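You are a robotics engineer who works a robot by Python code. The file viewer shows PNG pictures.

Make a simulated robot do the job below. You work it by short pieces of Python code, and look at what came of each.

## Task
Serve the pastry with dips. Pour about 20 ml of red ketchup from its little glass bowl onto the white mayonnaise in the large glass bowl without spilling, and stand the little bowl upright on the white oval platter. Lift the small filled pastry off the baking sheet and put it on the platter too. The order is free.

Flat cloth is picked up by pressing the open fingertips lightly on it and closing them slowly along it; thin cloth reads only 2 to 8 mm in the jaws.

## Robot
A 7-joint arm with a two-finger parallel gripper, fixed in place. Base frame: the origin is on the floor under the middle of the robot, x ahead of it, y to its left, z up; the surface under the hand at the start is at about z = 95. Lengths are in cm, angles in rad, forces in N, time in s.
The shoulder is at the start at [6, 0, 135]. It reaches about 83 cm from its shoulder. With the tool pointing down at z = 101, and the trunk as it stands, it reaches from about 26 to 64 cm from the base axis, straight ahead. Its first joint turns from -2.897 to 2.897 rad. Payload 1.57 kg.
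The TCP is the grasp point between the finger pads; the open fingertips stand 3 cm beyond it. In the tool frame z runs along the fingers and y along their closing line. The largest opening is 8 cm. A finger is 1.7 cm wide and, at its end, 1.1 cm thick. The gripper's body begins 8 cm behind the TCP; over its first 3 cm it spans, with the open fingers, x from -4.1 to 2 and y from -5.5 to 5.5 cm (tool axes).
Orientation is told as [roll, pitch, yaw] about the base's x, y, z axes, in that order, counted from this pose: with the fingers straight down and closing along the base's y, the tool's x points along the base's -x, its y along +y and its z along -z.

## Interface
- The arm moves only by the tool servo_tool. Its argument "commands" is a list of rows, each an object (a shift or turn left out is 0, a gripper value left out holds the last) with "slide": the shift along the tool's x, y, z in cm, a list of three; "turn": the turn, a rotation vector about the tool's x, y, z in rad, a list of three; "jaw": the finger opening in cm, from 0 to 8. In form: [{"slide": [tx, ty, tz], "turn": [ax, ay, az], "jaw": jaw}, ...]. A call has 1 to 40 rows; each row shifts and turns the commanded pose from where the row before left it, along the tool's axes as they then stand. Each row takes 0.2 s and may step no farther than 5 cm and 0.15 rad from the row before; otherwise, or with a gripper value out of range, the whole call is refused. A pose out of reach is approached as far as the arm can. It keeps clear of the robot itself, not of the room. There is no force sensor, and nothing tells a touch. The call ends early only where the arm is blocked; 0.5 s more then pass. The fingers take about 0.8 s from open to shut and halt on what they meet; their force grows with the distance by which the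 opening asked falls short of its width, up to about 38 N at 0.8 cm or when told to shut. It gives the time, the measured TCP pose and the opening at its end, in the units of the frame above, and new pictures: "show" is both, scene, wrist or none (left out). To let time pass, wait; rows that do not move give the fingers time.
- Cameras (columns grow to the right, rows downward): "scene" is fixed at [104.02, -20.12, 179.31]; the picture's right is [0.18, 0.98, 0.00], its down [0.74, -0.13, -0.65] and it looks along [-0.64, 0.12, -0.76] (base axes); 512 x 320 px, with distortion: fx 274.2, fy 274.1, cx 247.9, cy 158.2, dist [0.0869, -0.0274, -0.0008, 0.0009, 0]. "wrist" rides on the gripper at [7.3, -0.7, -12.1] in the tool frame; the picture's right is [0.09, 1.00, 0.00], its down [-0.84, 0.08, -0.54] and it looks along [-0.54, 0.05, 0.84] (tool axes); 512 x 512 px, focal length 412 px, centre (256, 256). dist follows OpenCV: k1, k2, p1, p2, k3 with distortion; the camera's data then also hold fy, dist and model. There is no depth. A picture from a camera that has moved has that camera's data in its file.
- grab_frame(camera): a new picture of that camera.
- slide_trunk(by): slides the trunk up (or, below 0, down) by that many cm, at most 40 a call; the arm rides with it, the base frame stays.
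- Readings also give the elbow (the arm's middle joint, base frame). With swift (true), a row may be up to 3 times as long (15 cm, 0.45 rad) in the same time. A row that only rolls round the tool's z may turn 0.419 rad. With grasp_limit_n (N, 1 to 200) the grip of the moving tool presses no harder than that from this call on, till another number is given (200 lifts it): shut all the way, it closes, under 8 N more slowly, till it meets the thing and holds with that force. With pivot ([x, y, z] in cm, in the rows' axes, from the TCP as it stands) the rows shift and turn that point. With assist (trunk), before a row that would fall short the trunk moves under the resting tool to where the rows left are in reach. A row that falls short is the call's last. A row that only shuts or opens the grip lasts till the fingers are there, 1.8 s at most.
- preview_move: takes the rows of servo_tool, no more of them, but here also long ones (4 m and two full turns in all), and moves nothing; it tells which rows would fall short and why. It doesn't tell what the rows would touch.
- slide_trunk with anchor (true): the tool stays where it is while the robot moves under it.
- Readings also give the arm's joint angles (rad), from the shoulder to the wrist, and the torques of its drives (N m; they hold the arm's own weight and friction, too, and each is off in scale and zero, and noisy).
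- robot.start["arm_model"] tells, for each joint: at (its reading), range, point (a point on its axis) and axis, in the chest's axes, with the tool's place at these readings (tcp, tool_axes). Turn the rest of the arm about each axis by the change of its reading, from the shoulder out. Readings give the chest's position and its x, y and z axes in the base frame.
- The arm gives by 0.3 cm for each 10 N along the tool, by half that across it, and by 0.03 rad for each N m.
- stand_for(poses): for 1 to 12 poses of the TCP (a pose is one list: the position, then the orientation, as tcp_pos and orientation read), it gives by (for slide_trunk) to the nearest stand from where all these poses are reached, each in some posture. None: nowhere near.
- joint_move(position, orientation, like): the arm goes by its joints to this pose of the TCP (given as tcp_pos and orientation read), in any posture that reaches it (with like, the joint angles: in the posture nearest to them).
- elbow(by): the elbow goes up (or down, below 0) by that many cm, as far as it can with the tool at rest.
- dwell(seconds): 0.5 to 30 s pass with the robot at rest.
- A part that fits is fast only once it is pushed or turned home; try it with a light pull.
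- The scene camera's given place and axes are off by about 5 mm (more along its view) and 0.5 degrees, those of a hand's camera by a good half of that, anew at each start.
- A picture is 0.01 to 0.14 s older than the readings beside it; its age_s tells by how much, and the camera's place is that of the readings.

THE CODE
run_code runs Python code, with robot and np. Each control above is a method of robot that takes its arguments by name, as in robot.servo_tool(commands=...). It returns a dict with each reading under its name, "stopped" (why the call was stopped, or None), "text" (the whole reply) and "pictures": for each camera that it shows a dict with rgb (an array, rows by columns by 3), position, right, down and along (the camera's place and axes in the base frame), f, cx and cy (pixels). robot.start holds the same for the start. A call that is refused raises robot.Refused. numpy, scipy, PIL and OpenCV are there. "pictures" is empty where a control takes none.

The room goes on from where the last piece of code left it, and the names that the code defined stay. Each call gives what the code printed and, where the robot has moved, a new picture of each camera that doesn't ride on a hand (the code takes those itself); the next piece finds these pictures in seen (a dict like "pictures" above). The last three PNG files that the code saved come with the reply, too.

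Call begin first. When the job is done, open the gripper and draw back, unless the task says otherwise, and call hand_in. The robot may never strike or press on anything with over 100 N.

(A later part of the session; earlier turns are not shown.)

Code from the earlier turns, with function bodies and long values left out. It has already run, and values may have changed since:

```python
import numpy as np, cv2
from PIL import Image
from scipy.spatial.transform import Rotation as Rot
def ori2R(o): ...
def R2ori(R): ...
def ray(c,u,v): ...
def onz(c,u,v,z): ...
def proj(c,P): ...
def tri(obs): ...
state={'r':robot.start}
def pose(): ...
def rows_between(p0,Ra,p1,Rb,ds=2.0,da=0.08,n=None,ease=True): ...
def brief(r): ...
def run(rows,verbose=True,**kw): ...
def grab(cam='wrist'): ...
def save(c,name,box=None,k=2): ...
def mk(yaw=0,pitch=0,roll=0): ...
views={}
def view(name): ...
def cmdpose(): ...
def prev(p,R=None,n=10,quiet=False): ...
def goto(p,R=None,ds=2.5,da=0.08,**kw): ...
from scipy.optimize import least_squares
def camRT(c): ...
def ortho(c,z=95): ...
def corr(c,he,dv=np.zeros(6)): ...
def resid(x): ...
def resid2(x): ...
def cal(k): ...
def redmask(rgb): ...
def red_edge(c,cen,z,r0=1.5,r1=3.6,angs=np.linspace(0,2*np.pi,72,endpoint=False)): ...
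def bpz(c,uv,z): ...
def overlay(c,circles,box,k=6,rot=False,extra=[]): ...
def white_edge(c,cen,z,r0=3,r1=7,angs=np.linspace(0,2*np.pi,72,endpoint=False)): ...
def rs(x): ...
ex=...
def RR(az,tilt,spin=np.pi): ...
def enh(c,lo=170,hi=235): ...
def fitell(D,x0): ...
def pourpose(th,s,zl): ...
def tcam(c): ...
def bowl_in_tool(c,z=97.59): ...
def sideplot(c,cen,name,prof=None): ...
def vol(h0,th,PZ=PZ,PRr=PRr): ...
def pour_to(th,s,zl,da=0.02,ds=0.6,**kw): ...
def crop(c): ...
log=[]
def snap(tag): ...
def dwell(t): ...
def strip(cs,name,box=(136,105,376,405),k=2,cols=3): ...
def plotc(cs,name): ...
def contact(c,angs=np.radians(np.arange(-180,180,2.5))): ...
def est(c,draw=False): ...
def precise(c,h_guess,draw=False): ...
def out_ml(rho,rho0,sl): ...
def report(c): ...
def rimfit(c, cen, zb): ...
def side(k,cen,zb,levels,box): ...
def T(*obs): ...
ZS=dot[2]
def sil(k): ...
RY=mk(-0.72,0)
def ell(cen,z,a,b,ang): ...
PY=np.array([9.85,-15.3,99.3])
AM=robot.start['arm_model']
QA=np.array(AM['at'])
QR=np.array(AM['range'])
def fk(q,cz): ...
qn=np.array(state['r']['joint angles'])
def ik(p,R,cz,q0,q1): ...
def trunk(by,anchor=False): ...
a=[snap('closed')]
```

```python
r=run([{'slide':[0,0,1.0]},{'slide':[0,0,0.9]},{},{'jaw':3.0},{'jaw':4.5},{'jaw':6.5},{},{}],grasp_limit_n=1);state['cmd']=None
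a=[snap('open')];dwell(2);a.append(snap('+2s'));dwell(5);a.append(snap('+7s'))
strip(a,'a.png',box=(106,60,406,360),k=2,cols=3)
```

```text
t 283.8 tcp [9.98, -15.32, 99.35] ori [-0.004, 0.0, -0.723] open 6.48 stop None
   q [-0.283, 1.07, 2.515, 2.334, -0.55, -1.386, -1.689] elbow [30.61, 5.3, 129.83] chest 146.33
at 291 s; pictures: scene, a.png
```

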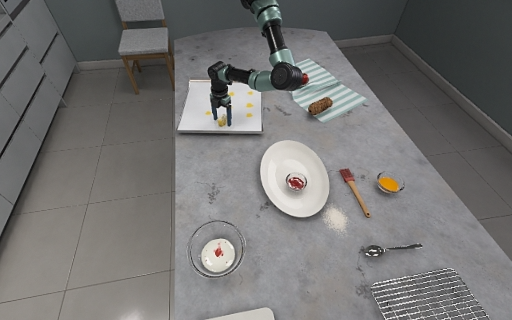

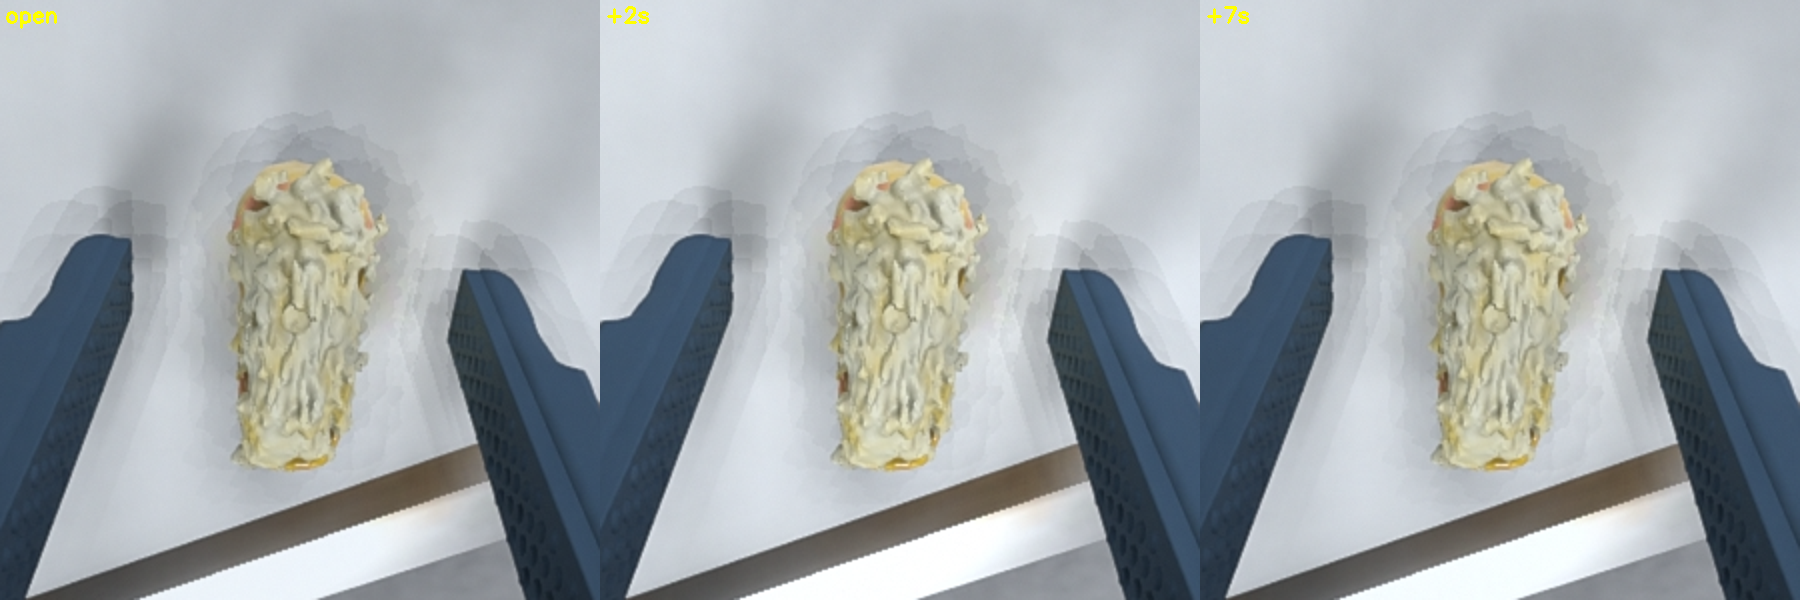

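```python
trunk(7.5);view('z0');run([{'jaw':8},{},{}])
goto([10.5,-15.3,107],mk(-2.29,0),da=0.1);save(view('z1'),'a.png',(106,60,406,360),3)
goto([16,-11,108],mk(-2.29,0))
Rv=RR(np.radians(49),-0.75)
p=np.array([9.85,-15.3,0])+7.5*np.array([np.cos(.855),np.sin(.855),0])+[0,0,105]
goto(p,Rv);c=view('z2');print(c['position'])
Image.fromarray(c['rgb']).rotate(180).resize((1024,1024),Image.BICUBIC).save('b.png')
```

```text
t 292.3 tcp [10.1, -15.32, 106.81] ori [-0.004, 0.0, -0.723] open 6.48 stop None
   q [-0.281, 1.068, 2.517, 2.33, -0.548, -1.382, -1.691] elbow [30.59, 4.98, 137.58] chest 153.99
t 293.2 tcp [10.11, -15.31, 106.85] ori [-0.004, 0.0, -0.723] open 7.95 stop None
   q [-0.281, 1.07, 2.515, 2.332, -0.548, -1.384, -1.691] elbow [30.67, 5.46, 137.31] chest 153.99
t 298.3 tcp [10.49, -15.31, 106.91] ori [-0.002, 0.004, -2.285] open 7.95 stop None
   q [0.105, 1.339, 2.555, 2.335, -0.642, -1.133, -0.503] elbow [34.06, -4.52, 144.56] chest 153.87
t 299.7 tcp [15.83, -11.06, 108.08] ori [-0.002, 0.002, -2.285] open 7.95 stop None
   q [-0.421, 1.318, 2.557, 2.389, -0.614, -1.196, -0.019] elbow [32.42, 10.09, 143.99] chest 153.91
t 303.7 tcp [14.62, -9.67, 105.02] ori [0.006, -0.748, -2.283] open 7.95 stop None
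   q [-1.429, 1.049, 2.534, 2.002, -1.442, -0.983, 1.634] elbow [11.21, 24.1, 136.9] chest 153.93
[ 22.95   1.13 108.92]
at 304 s; pictures: scene, a.png, b.png
```

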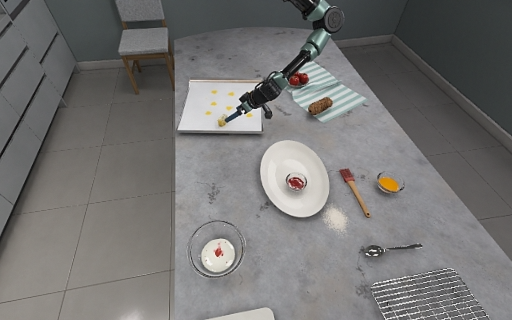

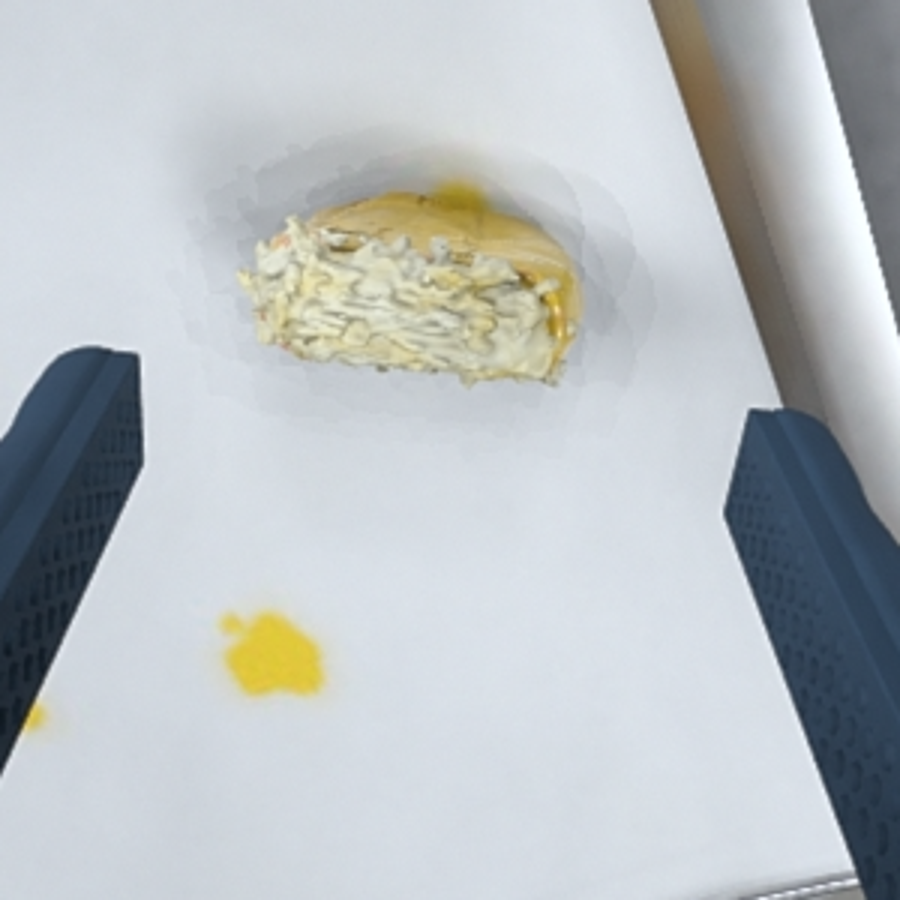

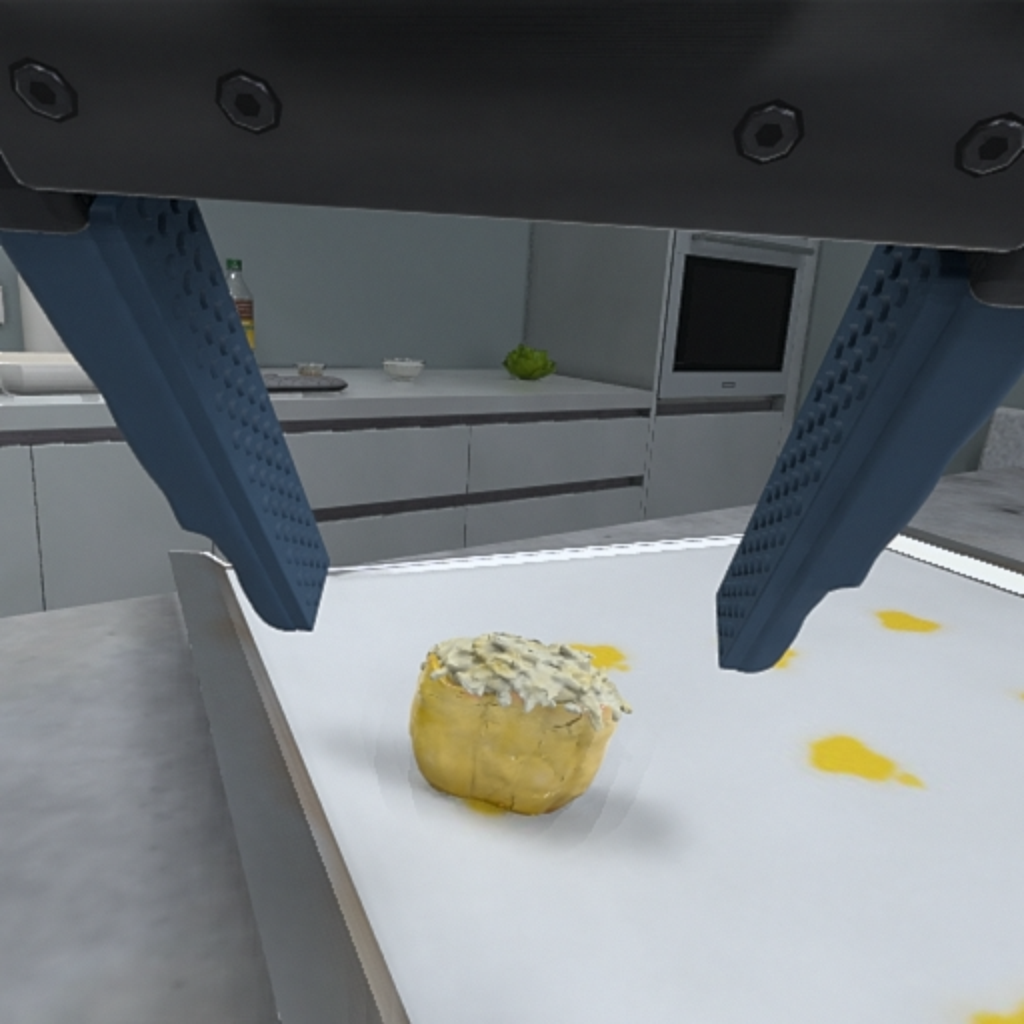

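```python
def hull(ks,top,z0,seedz=97.5):
    S={}
    for k in ks:
        f=views[k]['rgb'].astype(float);m=((f[...,0]+f[...,1])/2-f[...,2]>12).astype(np.uint8)
        m=cv2.morphologyEx(m,cv2.MORPH_CLOSE,np.ones((5,5),np.uint8));n,l=cv2.connectedComponents(m)
        u,v=proj(cal(k),np.r_[top[:2],seedz])[0].astype(int);w_=l[v-6:v+7,u-6:u+7];mm=(l==np.bincount(w_[w_>0]).argmax()).astype(np.uint8)
        cs,_=cv2.findContours(mm,cv2.RETR_EXTERNAL,cv2.CHAIN_APPROX_NONE);cv2.drawContours(mm,cs,-1,1,-1);S[k]=mm
    xx,yy=np.meshgrid(np.arange(-4.5,4.5,.05)+top[0],np.arange(-4.5,4.5,.05)+top[1])
    for z in np.arange(z0,z0+6.1,0.5):
        P=np.c_[xx.ravel(),yy.ravel(),np.full(xx.size,z)];ok=np.ones(len(P),bool)
        for k,m in S.items():
            uv=np.clip(np.round(proj(cal(k),P)).astype(int),0,511);ok&=m[uv[:,1],uv[:,0]]>0
        if ok.sum()>5:
            Q=P[ok,:2];w_,V=np.linalg.eigh(np.cov(Q.T));print(round(z,2),Q.mean(0),'extent',np.ptp(Q@V,axis=0),'major dir',round(np.degrees(np.arctan2(V[1,1],V[0,1]))%180))
views['zo']=a[-1]
hull(['z0','z1','z2','zo'],np.array([9.85,-15.3]),ZS)
# sheet edge: paper border line in two views -> 3D line
def line3(k1,l1,k2,l2):
    c1,c2=cal(k1),cal(k2);p,d1=ray(c2,*l2[0]);_,d2=ray(c2,*l2[1]);n=np.cross(d1,d2)
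    for uv in l1:
        q,d=ray(c1,*uv);print(q+d*((p-q)@n)/(d@n))
print('paper edge');line3('y2',np.array([(700,183),(620,385),(540,580)])/2,'y4',np.array([(1024-100,1024-882),(1024-900,1024-921)])/2)
print('outer edge');line3('y2',np.array([(810,190),(640,520)])/2,'y4',np.array([(1024-100,1024-935),(1024-900,1024-978)])/2)
```

```text
95.28 [ 10.07 -15.49] extent [2.79 5.01] major dir 137
95.78 [ 10.19 -15.37] extent [3.13 5.33] major dir 140
96.28 [ 10.19 -15.31] extent [3.02 5.55] major dir 140
96.78 [ 10.17 -15.26] extent [2.94 5.74] major dir 140
97.28 [ 10.13 -15.19] extent [2.83 5.84] major dir 141
97.78 [ 10.06 -15.13] extent [2.74 5.9 ] major dir 141
98.28 [  9.99 -15.07] extent [2.63 5.93] major dir 141
98.78 [  9.99 -15.04] extent [2.56 5.82] major dir 140
99.28 [ 10.02 -15.03] extent [2.25 5.38] major dir 137
99.78 [  9.9  -14.84] extent [2.04 5.29] major dir 138
100.28 [  9.81 -14.21] extent [1.15 4.67] major dir 140
paper edge
[ 15.91 -11.98  96.38]
[ 14.74 -18.27  96.37]
[ 13.14 -26.44  96.29]
outer edge
[ 18.69 -11.69  97.3 ]
[ 16.19 -22.95  96.97]
at 304 s; pictures: none, as the robot has not moved
```

```python
goto([15.5,-10,109],mk(-2.27,0))
RZ=mk(-2.27,0);PZ_=np.array([10.07,-15.17,0])
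goto(PZ_+[0,0,108.5],RZ,ds=1.5);run([{'jaw':7.2},{},{}],grasp_limit_n=4)
trunk(-4.5);c=view('z3')
ex=[(np.array([[x,y,z] for y in(-3.6,3.6) for x in(-.85,.85) for z in np.linspace(3,7.5,10)]+[[0,0,z] for z in np.linspace(4,7,4)]),(0,0,255))]
Image.fromarray(overlay(tcam(c),[],(106,40,406,340),3,False,ex)).save('a.png')
```

```text
would fall short: row 7 (row 7: joint 3 at its end (1 is at the shoulder); short by 0.4 cm and 0.07 rad; another posture of the arm reaches the last pose; with assist the robot looks for a place from which the rows are in reach)
Traceback (most recent call last):
  File "code54", line 2, in <module>
    goto([15.5,-10,109],mk(-2.27,0))
    ~~~~^^^^^^^^^^^^^^^^^^^^^^^^^^^^
  File "code5", line 20, in goto
    if not prev(p,R,quiet=True): raise Exception('not reachable')
                                 ^^^^^^^^^^^^^^^^^^^^^^^^^^^^^^^^
Exception: not reachable
at 304 s; pictures: scene
```

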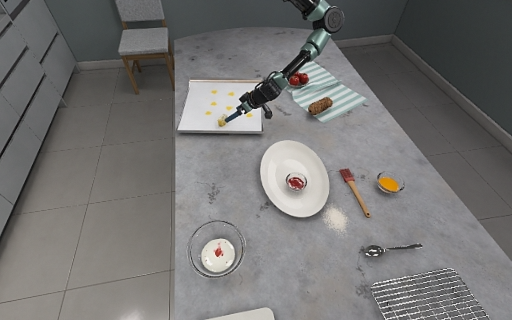

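```python
RZ=mk(-2.27,0);PZ_=np.array([10.07,-15.17,0])
goto([22,-14,111],RR(np.radians(49),-0.4))
goto([21,-16,111],RZ)
goto(PZ_+[0,0,109],RZ,ds=1.5);run([{'jaw':7.2},{},{}],grasp_limit_n=4)
trunk(-4.5);c=view('z3')
ex=[(np.array([[x,y,z] for y in(-3.6,3.6) for x in(-.85,.85) for z in np.linspace(3,8,10)]+[[0,0,z] for z in np.linspace(4,7,4)]),(0,0,255))]
Image.fromarray(overlay(tcam(c),[],(106,40,406,340),3,False,ex)).save('a.png')
```

```text
t 305.6 tcp [21.67, -14.12, 111.19] ori [0.004, -0.397, -2.281] open 7.95 stop None
   q [-1.117, 1.023, 2.232, 2.238, -1.073, -1.248, 0.998] elbow [18.49, 21.29, 136.87] chest 153.93
t 307.5 tcp [20.95, -15.77, 110.92] ori [0.001, -0.001, -2.262] open 7.95 stop None
   q [-0.799, 0.895, 2.224, 2.306, -0.67, -1.635, 0.552] elbow [23.29, 14.16, 133.79] chest 153.92
t 310.2 tcp [9.9, -15.15, 109.07] ori [0.001, -0.003, -2.264] open 7.95 stop None
   q [-0.658, 0.867, 2.541, 2.4, -0.445, -1.62, 0.173] elbow [24.31, 11.23, 132.5] chest 153.83
t 311.1 tcp [9.9, -15.14, 109.07] ori [0.001, -0.003, -2.264] open 7.27 stop None
   q [-0.658, 0.867, 2.541, 2.4, -0.445, -1.62, 0.173] elbow [23.95, 11.86, 132.68] chest 153.83
t 312.2 tcp [9.97, -15.16, 104.53] ori [0.001, -0.001, -2.264] open 7.27 stop None
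   q [-0.644, 0.876, 2.536, 2.4, -0.452, -1.613, 0.161] elbow [23.89, 11.76, 128.53] chest 149.46
at 312 s; pictures: scene, a.png
```

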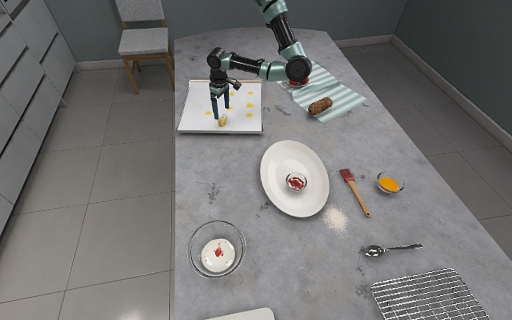

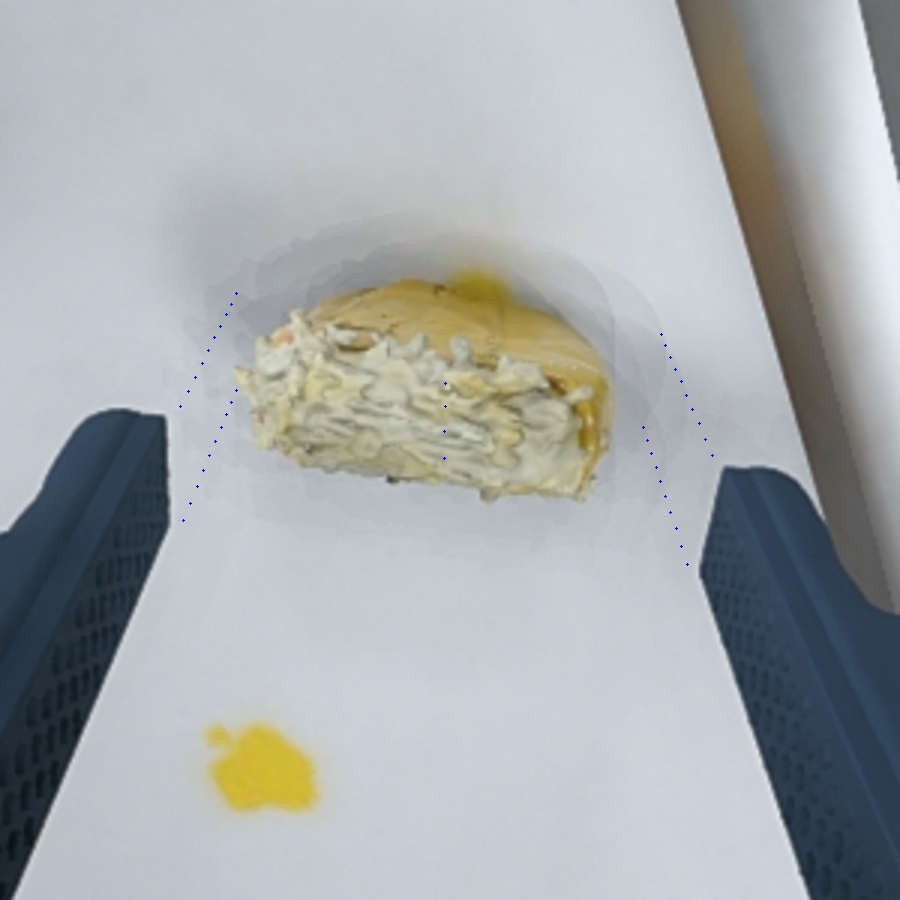

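```python
p,R=pose()
goto(p+R@np.array([0.15,-0.25,0])+[0,0,0.3],RZ,ds=0.3)
trunk(-3);a=[snap('mid')]
trunk(round(99.3-state['r']['tcp_pos'][2],2));a.append(snap('low'));print(state['r']['joint torques'])
strip(a,'a.png',box=(106,60,406,360),k=3,cols=2)
```

```text
t 312.8 tcp [10.08, -15.01, 104.82] ori [-0.003, 0.006, -2.273] open 7.27 stop None
   q [-0.639, 0.878, 2.536, 2.409, -0.456, -1.627, 0.161] elbow [23.98, 11.31, 128.44] chest 149.46
t 313.8 tcp [9.94, -14.95, 101.7] ori [-0.004, 0.006, -2.273] open 7.27 stop None
   q [-0.642, 0.876, 2.539, 2.407, -0.454, -1.627, 0.164] elbow [24.1, 11.7, 125.44] chest 146.56
t 314.8 tcp [10.04, -14.85, 99.34] ori [-0.004, 0.006, -2.273] open 7.27 stop None
   q [-0.641, 0.878, 2.541, 2.402, -0.452, -1.621, 0.162] elbow [24.25, 11.59, 123.29] chest 144.38
[-0.62, 2.37, -2.58, 4.13, -0.01, -0.02, -0.07]
at 315 s; pictures: scene, a.png
```

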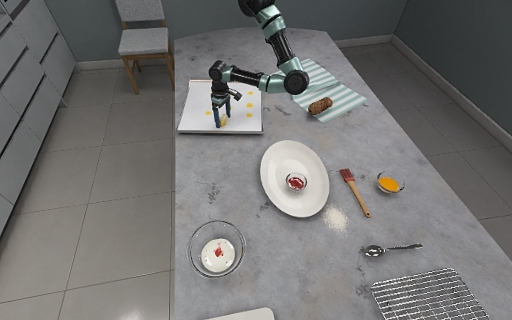

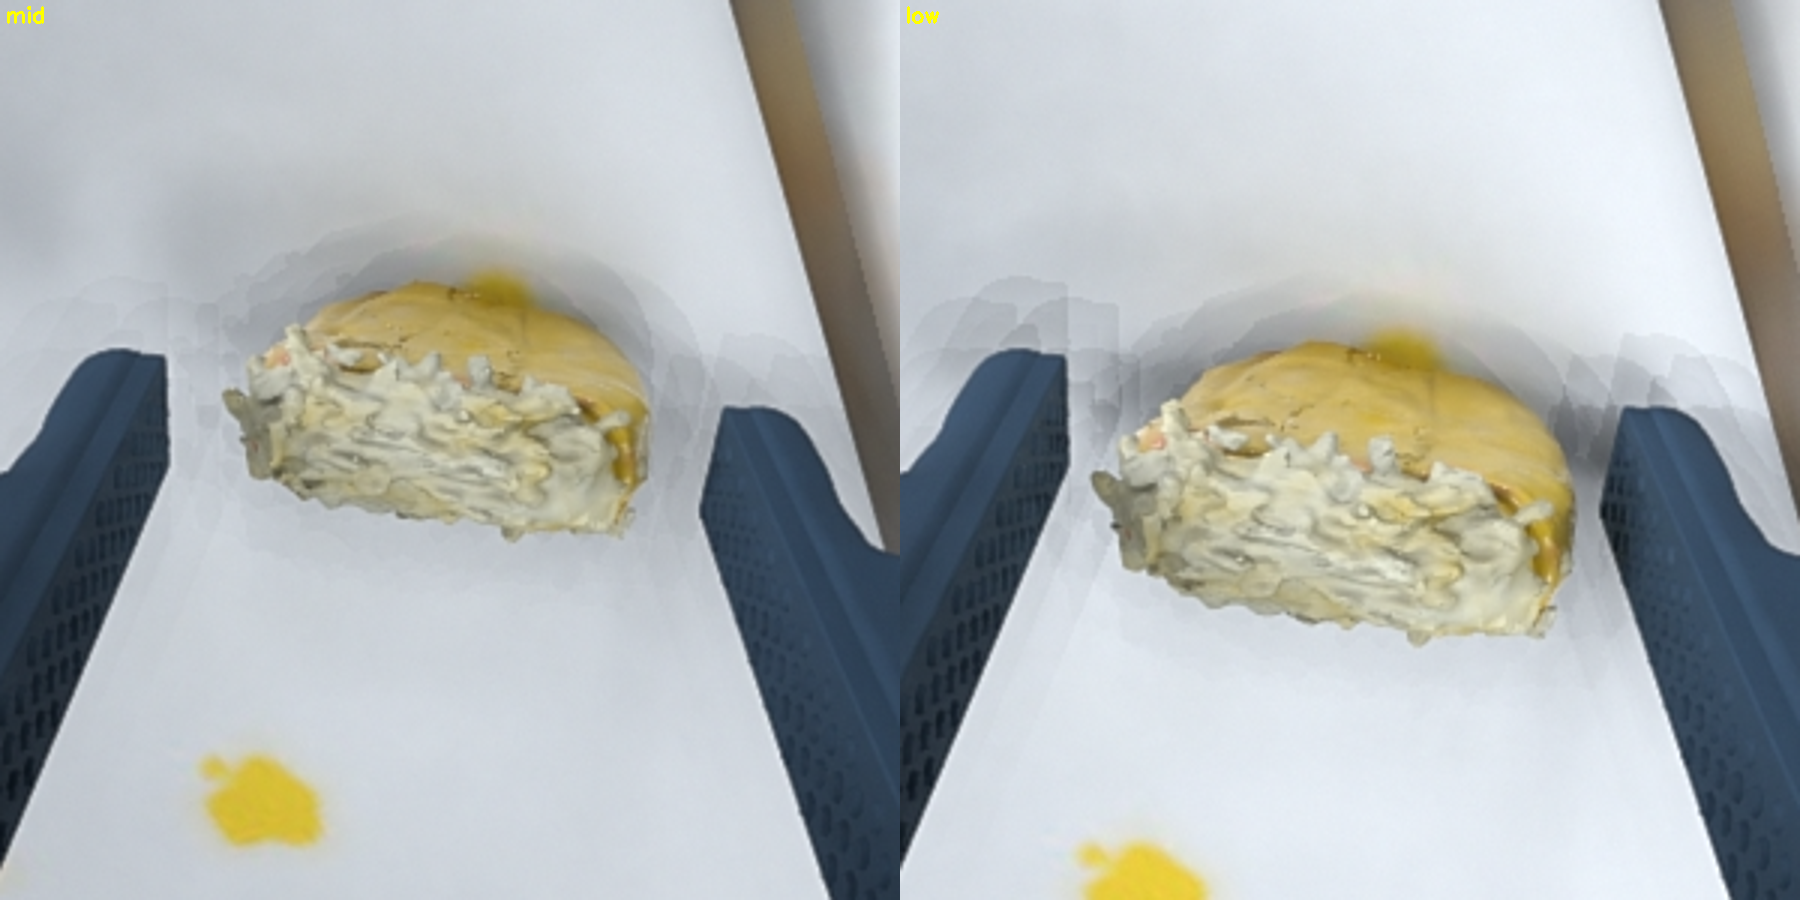

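```python
a=[]
for j in (6.3,5.8,5.4,5.0):
    r=run([{'jaw':j},{},{},{}],verbose=False,grasp_limit_n=4);a.append(snap('%.1f -> %.2f'%(j,r['opening'])))
strip(a,'a.png',box=(136,120,376,330),k=3,cols=2)
```

```text
at 321 s; pictures: scene, a.png
```

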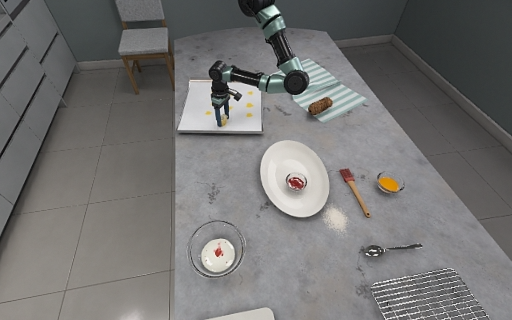

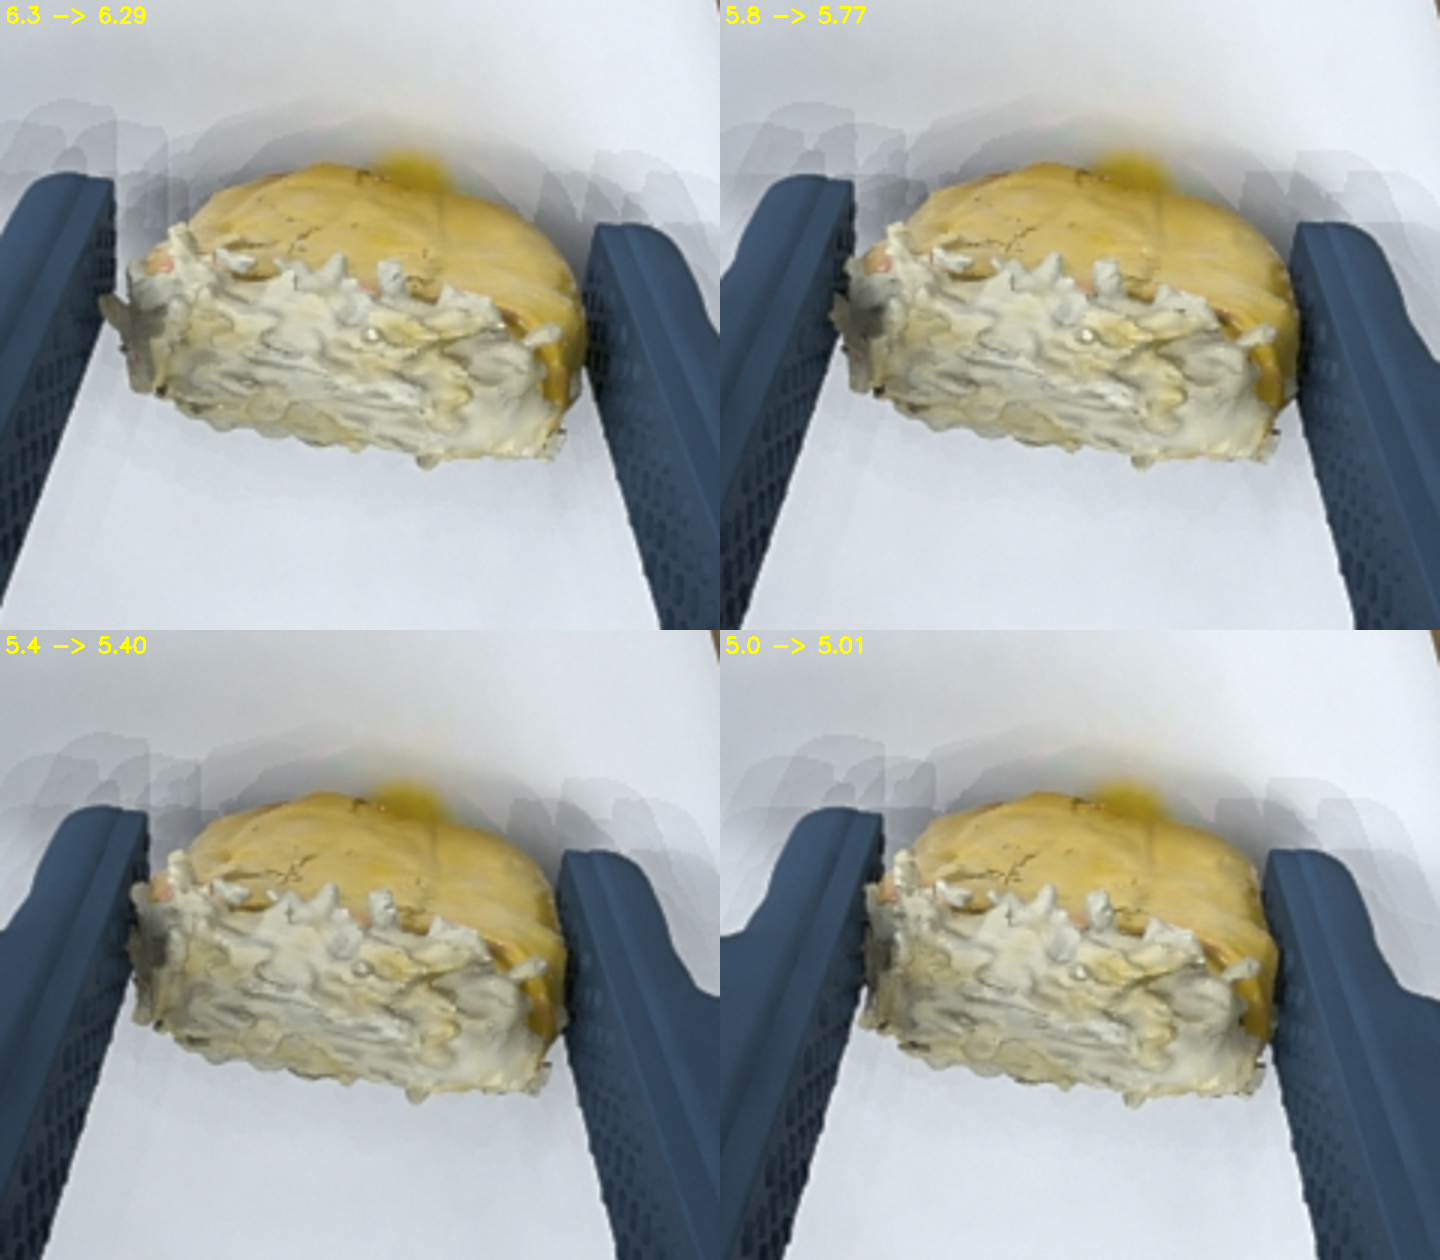

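```python
a=[log[-1]]
for j in (4.6,4.25):
    r=run([{'jaw':j},{},{},{}],verbose=False,grasp_limit_n=4);a.append(snap('%.2f -> %.2f'%(j,r['opening'])))
dwell(1.5);a.append(snap('held'))
strip(a,'a.png',box=(136,120,376,330),k=3,cols=2)
```

```text
at 325 s; pictures: scene, a.png
```

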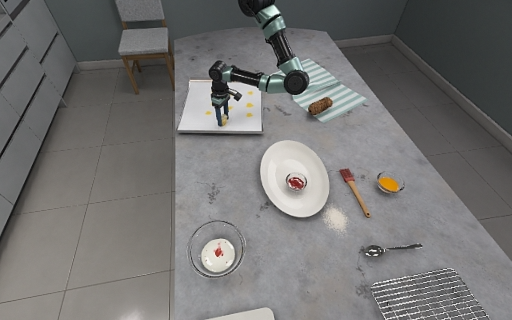

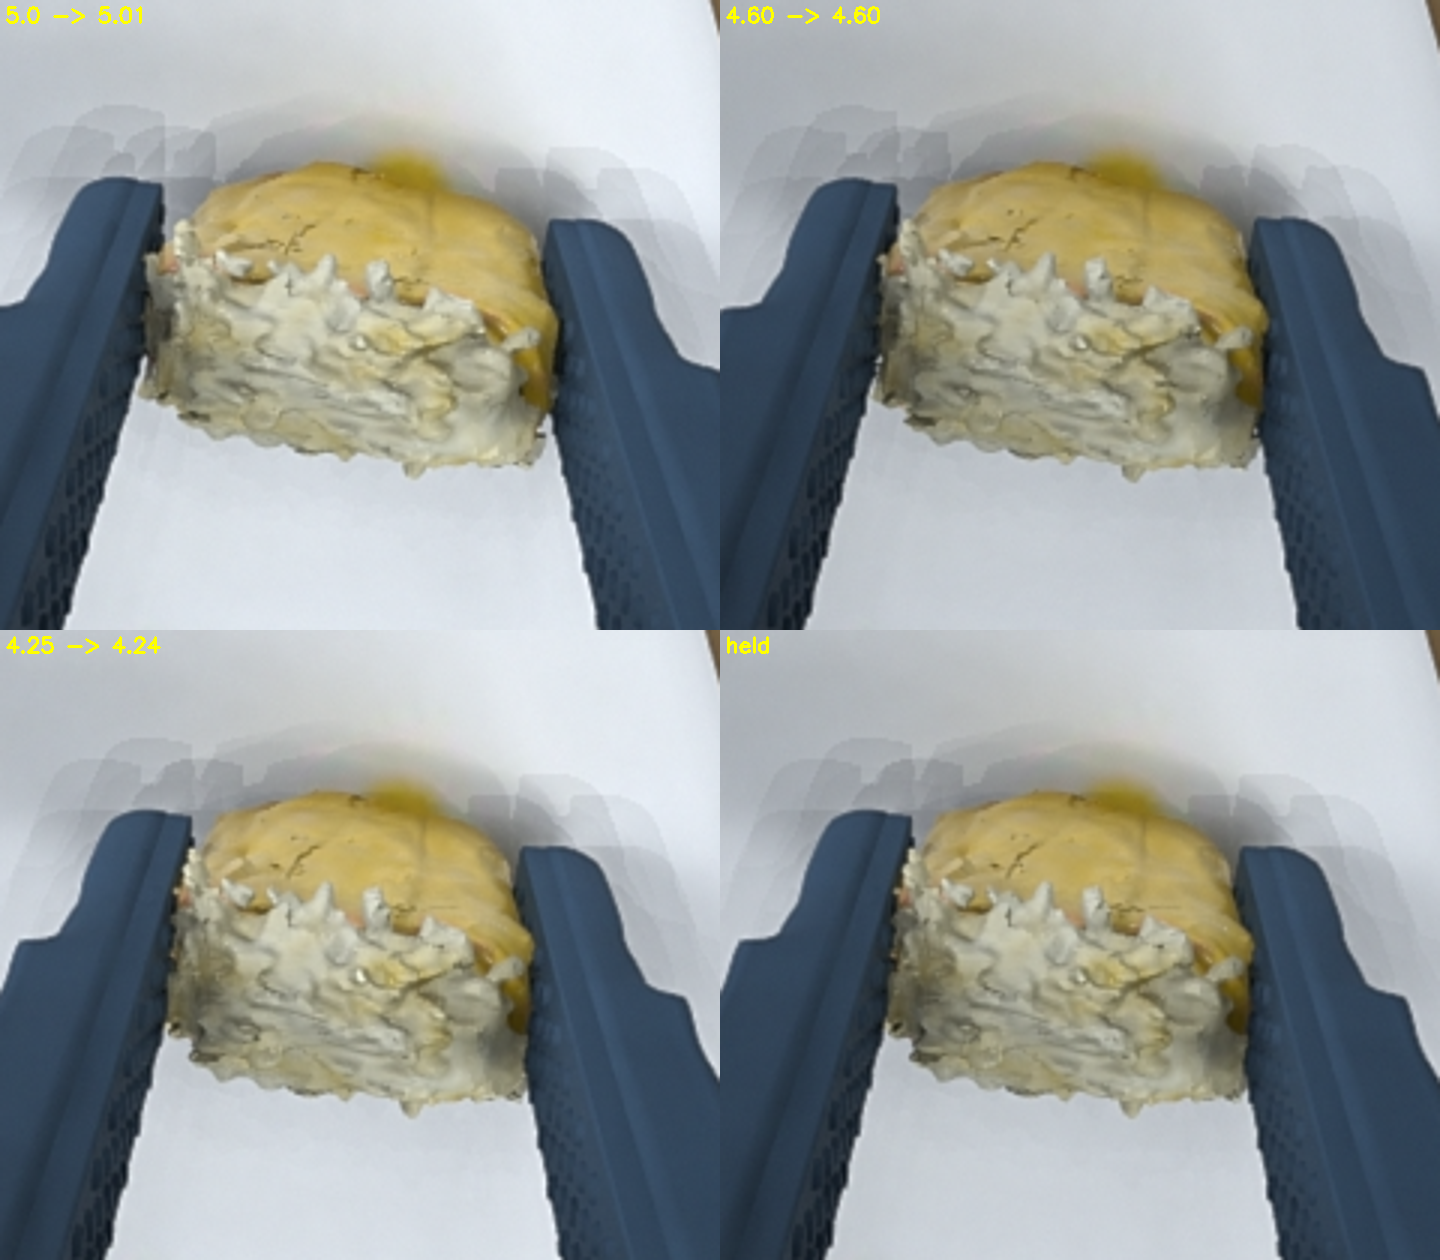

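```python
PGY=pose();a=[log[-1]]
trunk(1.5);dwell(1.0);a.append(snap('+1.5'));dwell(3);a.append(snap('+1.5 later'))
strip(a,'a.png',box=(136,100,376,330),k=2,cols=3)
```

```text
t 325.4 tcp [10.14, -14.89, 100.84] ori [-0.003, 0.006, -2.273] open 4.24 stop None
   q [-0.642, 0.878, 2.534, 2.414, -0.457, -1.634, 0.162] elbow [24.36, 11.35, 124.26] chest 145.29
at 329 s; pictures: scene, a.png
```

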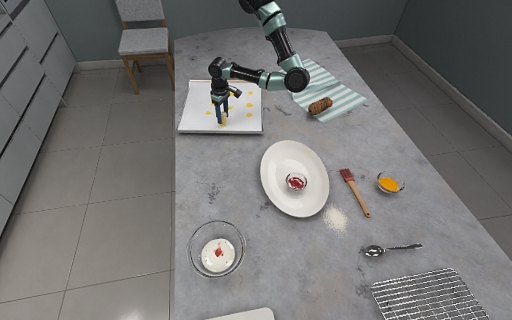

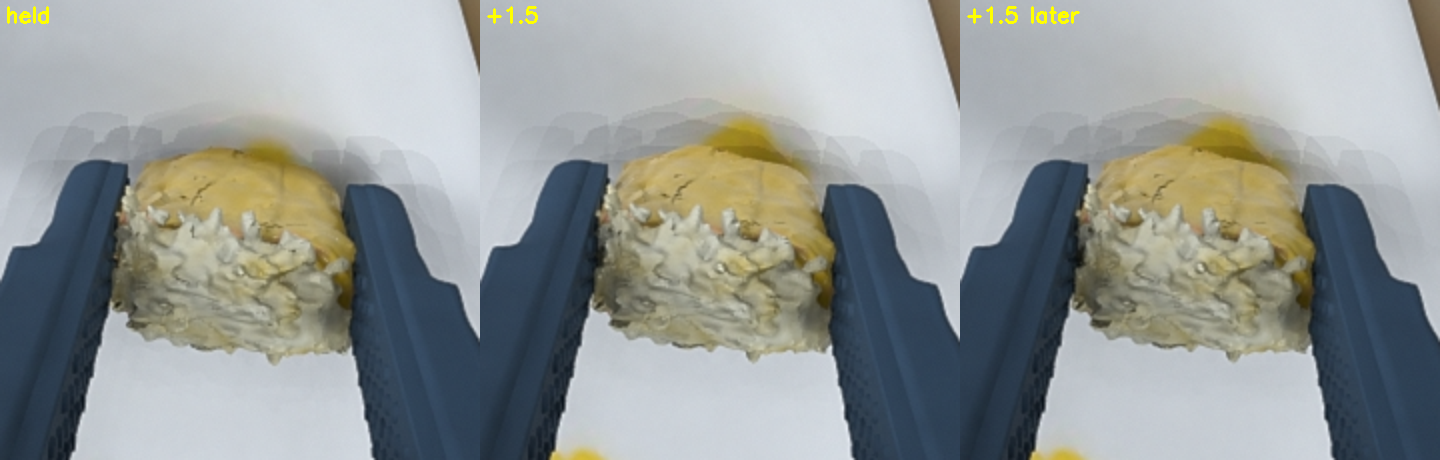

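```python
trunk(5)
goto([24,-12,105.8],mk(-2.6,0),ds=1.5,da=0.05);a=[snap('mid')]
RQ=mk(-np.pi,0)
goto([40.8,8.0,105.5],RQ,ds=1.6,da=0.05);a.append(snap('over'))
strip(a,'a.png',box=(56,0,456,400),k=2,cols=2)
```

```text
t 330.3 tcp [10.0, -14.82, 105.82] ori [-0.003, 0.006, -2.273] open 4.24 stop None
   q [-0.642, 0.878, 2.536, 2.41, -0.456, -1.628, 0.164] elbow [23.99, 11.56, 129.56] chest 150.59
t 333.4 tcp [24.03, -12.2, 105.83] ori [0.002, -0.004, -2.599] open 4.23 stop None
   q [-0.686, 1.248, 2.309, 2.265, -0.82, -1.276, 0.777] elbow [28.83, 15.95, 139.07] chest 150.2
t 338.7 tcp [40.71, 7.99, 105.43] ori [0.005, -0.001, -3.141] open 4.23 stop None
   q [-1.014, 1.525, 2.267, 1.798, -1.337, -0.904, 2.262] elbow [23.69, 24.35, 146.86] chest 150.29
at 339 s; pictures: scene, a.png
```

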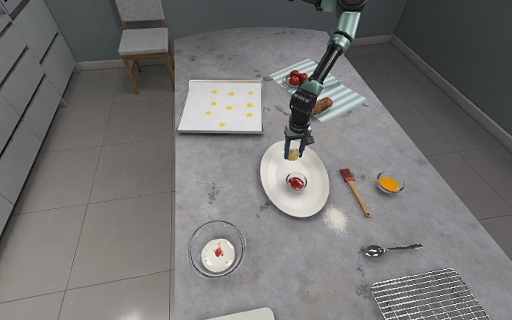

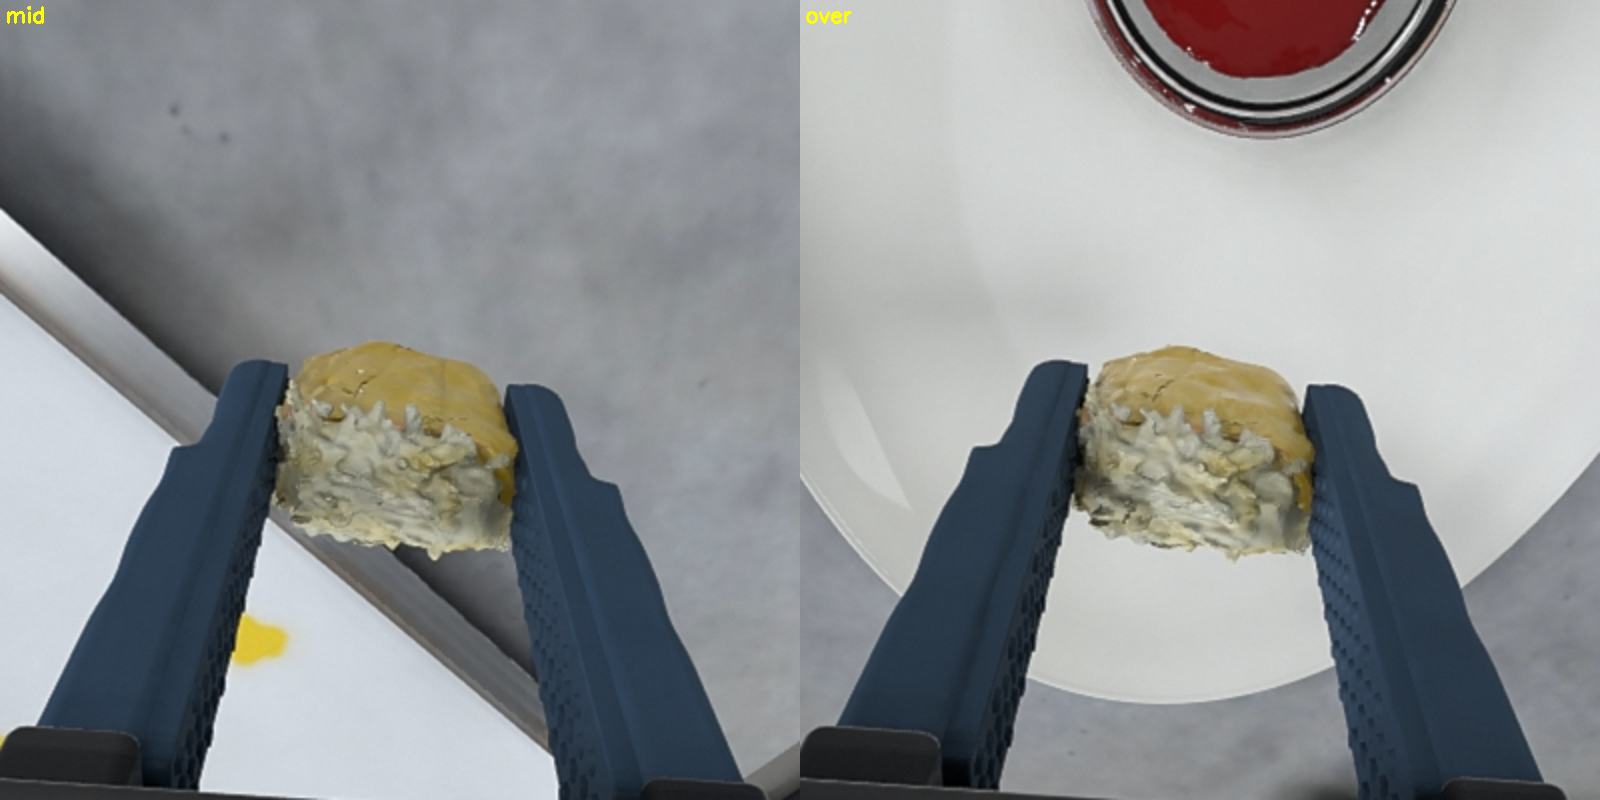

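```python
goto([40.8,8.0,101.0],RQ,ds=0.9)
z=state['r']['tcp_pos'][2];goto([40.8,8.0,101.0-(z-99.8)],RQ,ds=0.3);a=[snap('down')]
for j in (4.7,5.3,6.0,7.0):
    r=run([{'jaw':j},{},{}],verbose=False);a.append(snap('%.1f'%j))
dwell(3);a.append(snap('later'))
strip(a,'a.png',box=(136,100,376,330),k=2,cols=3)
```

```text
t 340.4 tcp [40.78, 7.99, 100.89] ori [0.005, -0.001, -3.141] open 4.23 stop None
   q [-1.021, 1.368, 2.272, 1.67, -1.239, -0.913, 2.304] elbow [23.02, 23.54, 142.28] chest 150.29
t 341.8 tcp [40.84, 7.96, 99.78] ori [0.005, -0.001, -3.141] open 4.24 stop None
   q [-1.011, 1.346, 2.281, 1.639, -1.23, -0.901, 2.309] elbow [23.14, 23.22, 141.79] chest 150.29
at 349 s; pictures: scene, a.png
```

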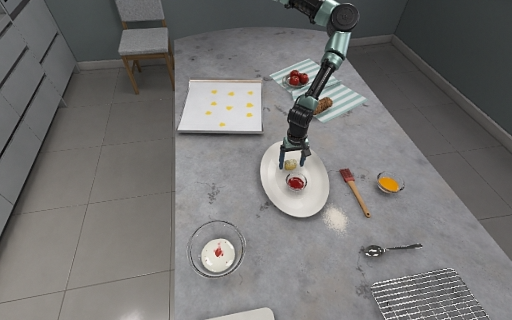

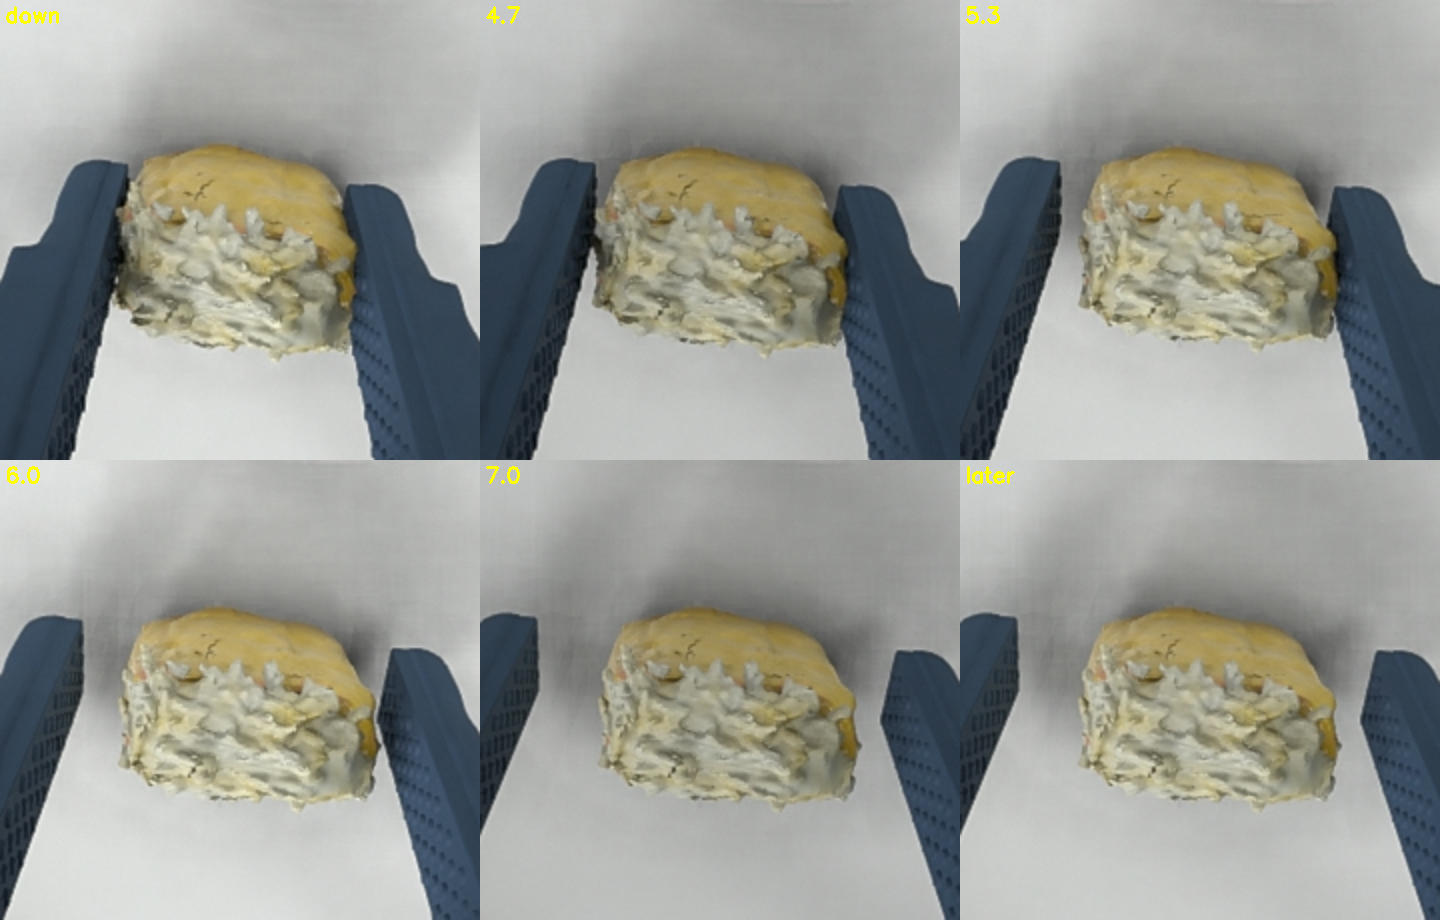

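```python
run([{'jaw':8},{},{}],verbose=False)
goto([40.8,8.0,108],RQ,ds=1.3);view('e0')
goto([37.5,7.8,108],RR(0,0.15));view('e1')
goto([40.8,6,109],mk(-np.pi/2,0),da=0.1);view('e2')
goto([40.8,15,105.5],RR(np.pi/2,-0.8),da=0.08);c=view('e3');print(c['position'])
hull(['e0','e1','e2','e3'],np.array([40.8,7.8]),95.75,98)
Image.fromarray(c['rgb']).rotate(180).resize((1024,1024),Image.BICUBIC).save('b.png');save(views['e1'],'a.png')
```

```text
t 352.0 tcp [40.76, 7.9, 108.02] ori [0.005, -0.001, -3.139] open 8.04 stop None
   q [-1.087, 1.513, 2.173, 1.855, -1.321, -1.012, 2.281] elbow [21.98, 25.43, 147.05] chest 150.29
t 352.9 tcp [37.32, 7.71, 108.12] ori [0.001, 0.151, -3.142] open 8.04 stop None
   q [-1.218, 1.529, 2.262, 2.087, -0.984, -0.934, 2.042] elbow [18.5, 27.26, 147.37] chest 150.51
t 357.7 tcp [40.8, 6.04, 109.18] ori [0.005, -0.005, -1.575] open 8.04 stop None
   q [-1.206, 1.232, 1.946, 1.892, -1.121, -1.339, 0.771] elbow [18.77, 24.99, 139.3] chest 150.51
t 361.0 tcp [40.78, 14.84, 105.4] ori [0.001, -0.801, -1.568] open 8.04 stop None
   q [-1.347, 0.977, 1.689, 1.031, -1.885, -1.435, 1.969] elbow [14.18, 23.41, 133.25] chest 150.52
[ 40.25  28.69 108.66]
95.75 [40.34  7.17] extent [2.27 5.04] major dir 77
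96.25 [40.38  7.45] extent [2.5  5.33] major dir 82
96.75 [40.43  7.56] extent [2.66 5.33] major dir 84
97.25 [40.47  7.63] extent [2.78 5.28] major dir 86
97.75 [40.51  7.67] extent [2.77 5.18] major dir 87
98.25 [40.55  7.7 ] extent [2.75 5.08] major dir 88
98.75 [40.61  7.76] extent [2.7  4.95] major dir 90
99.25 [40.68  7.79] extent [2.7  4.85] major dir 90
99.75 [40.74  7.82] extent [2.51 4.7 ] major dir 90
100.25 [40.81  8.14] extent [2.15 4.4 ] major dir 90
100.75 [40.82  8.75] extent [1.96 2.98] major dir 87
101.25 [40.84  9.33] extent [1.68 1.62] major dir 33
101.75 [40.94  9.75] extent [0.15 0.21] major dir 96
at 361 s; pictures: scene, b.png, a.png
```

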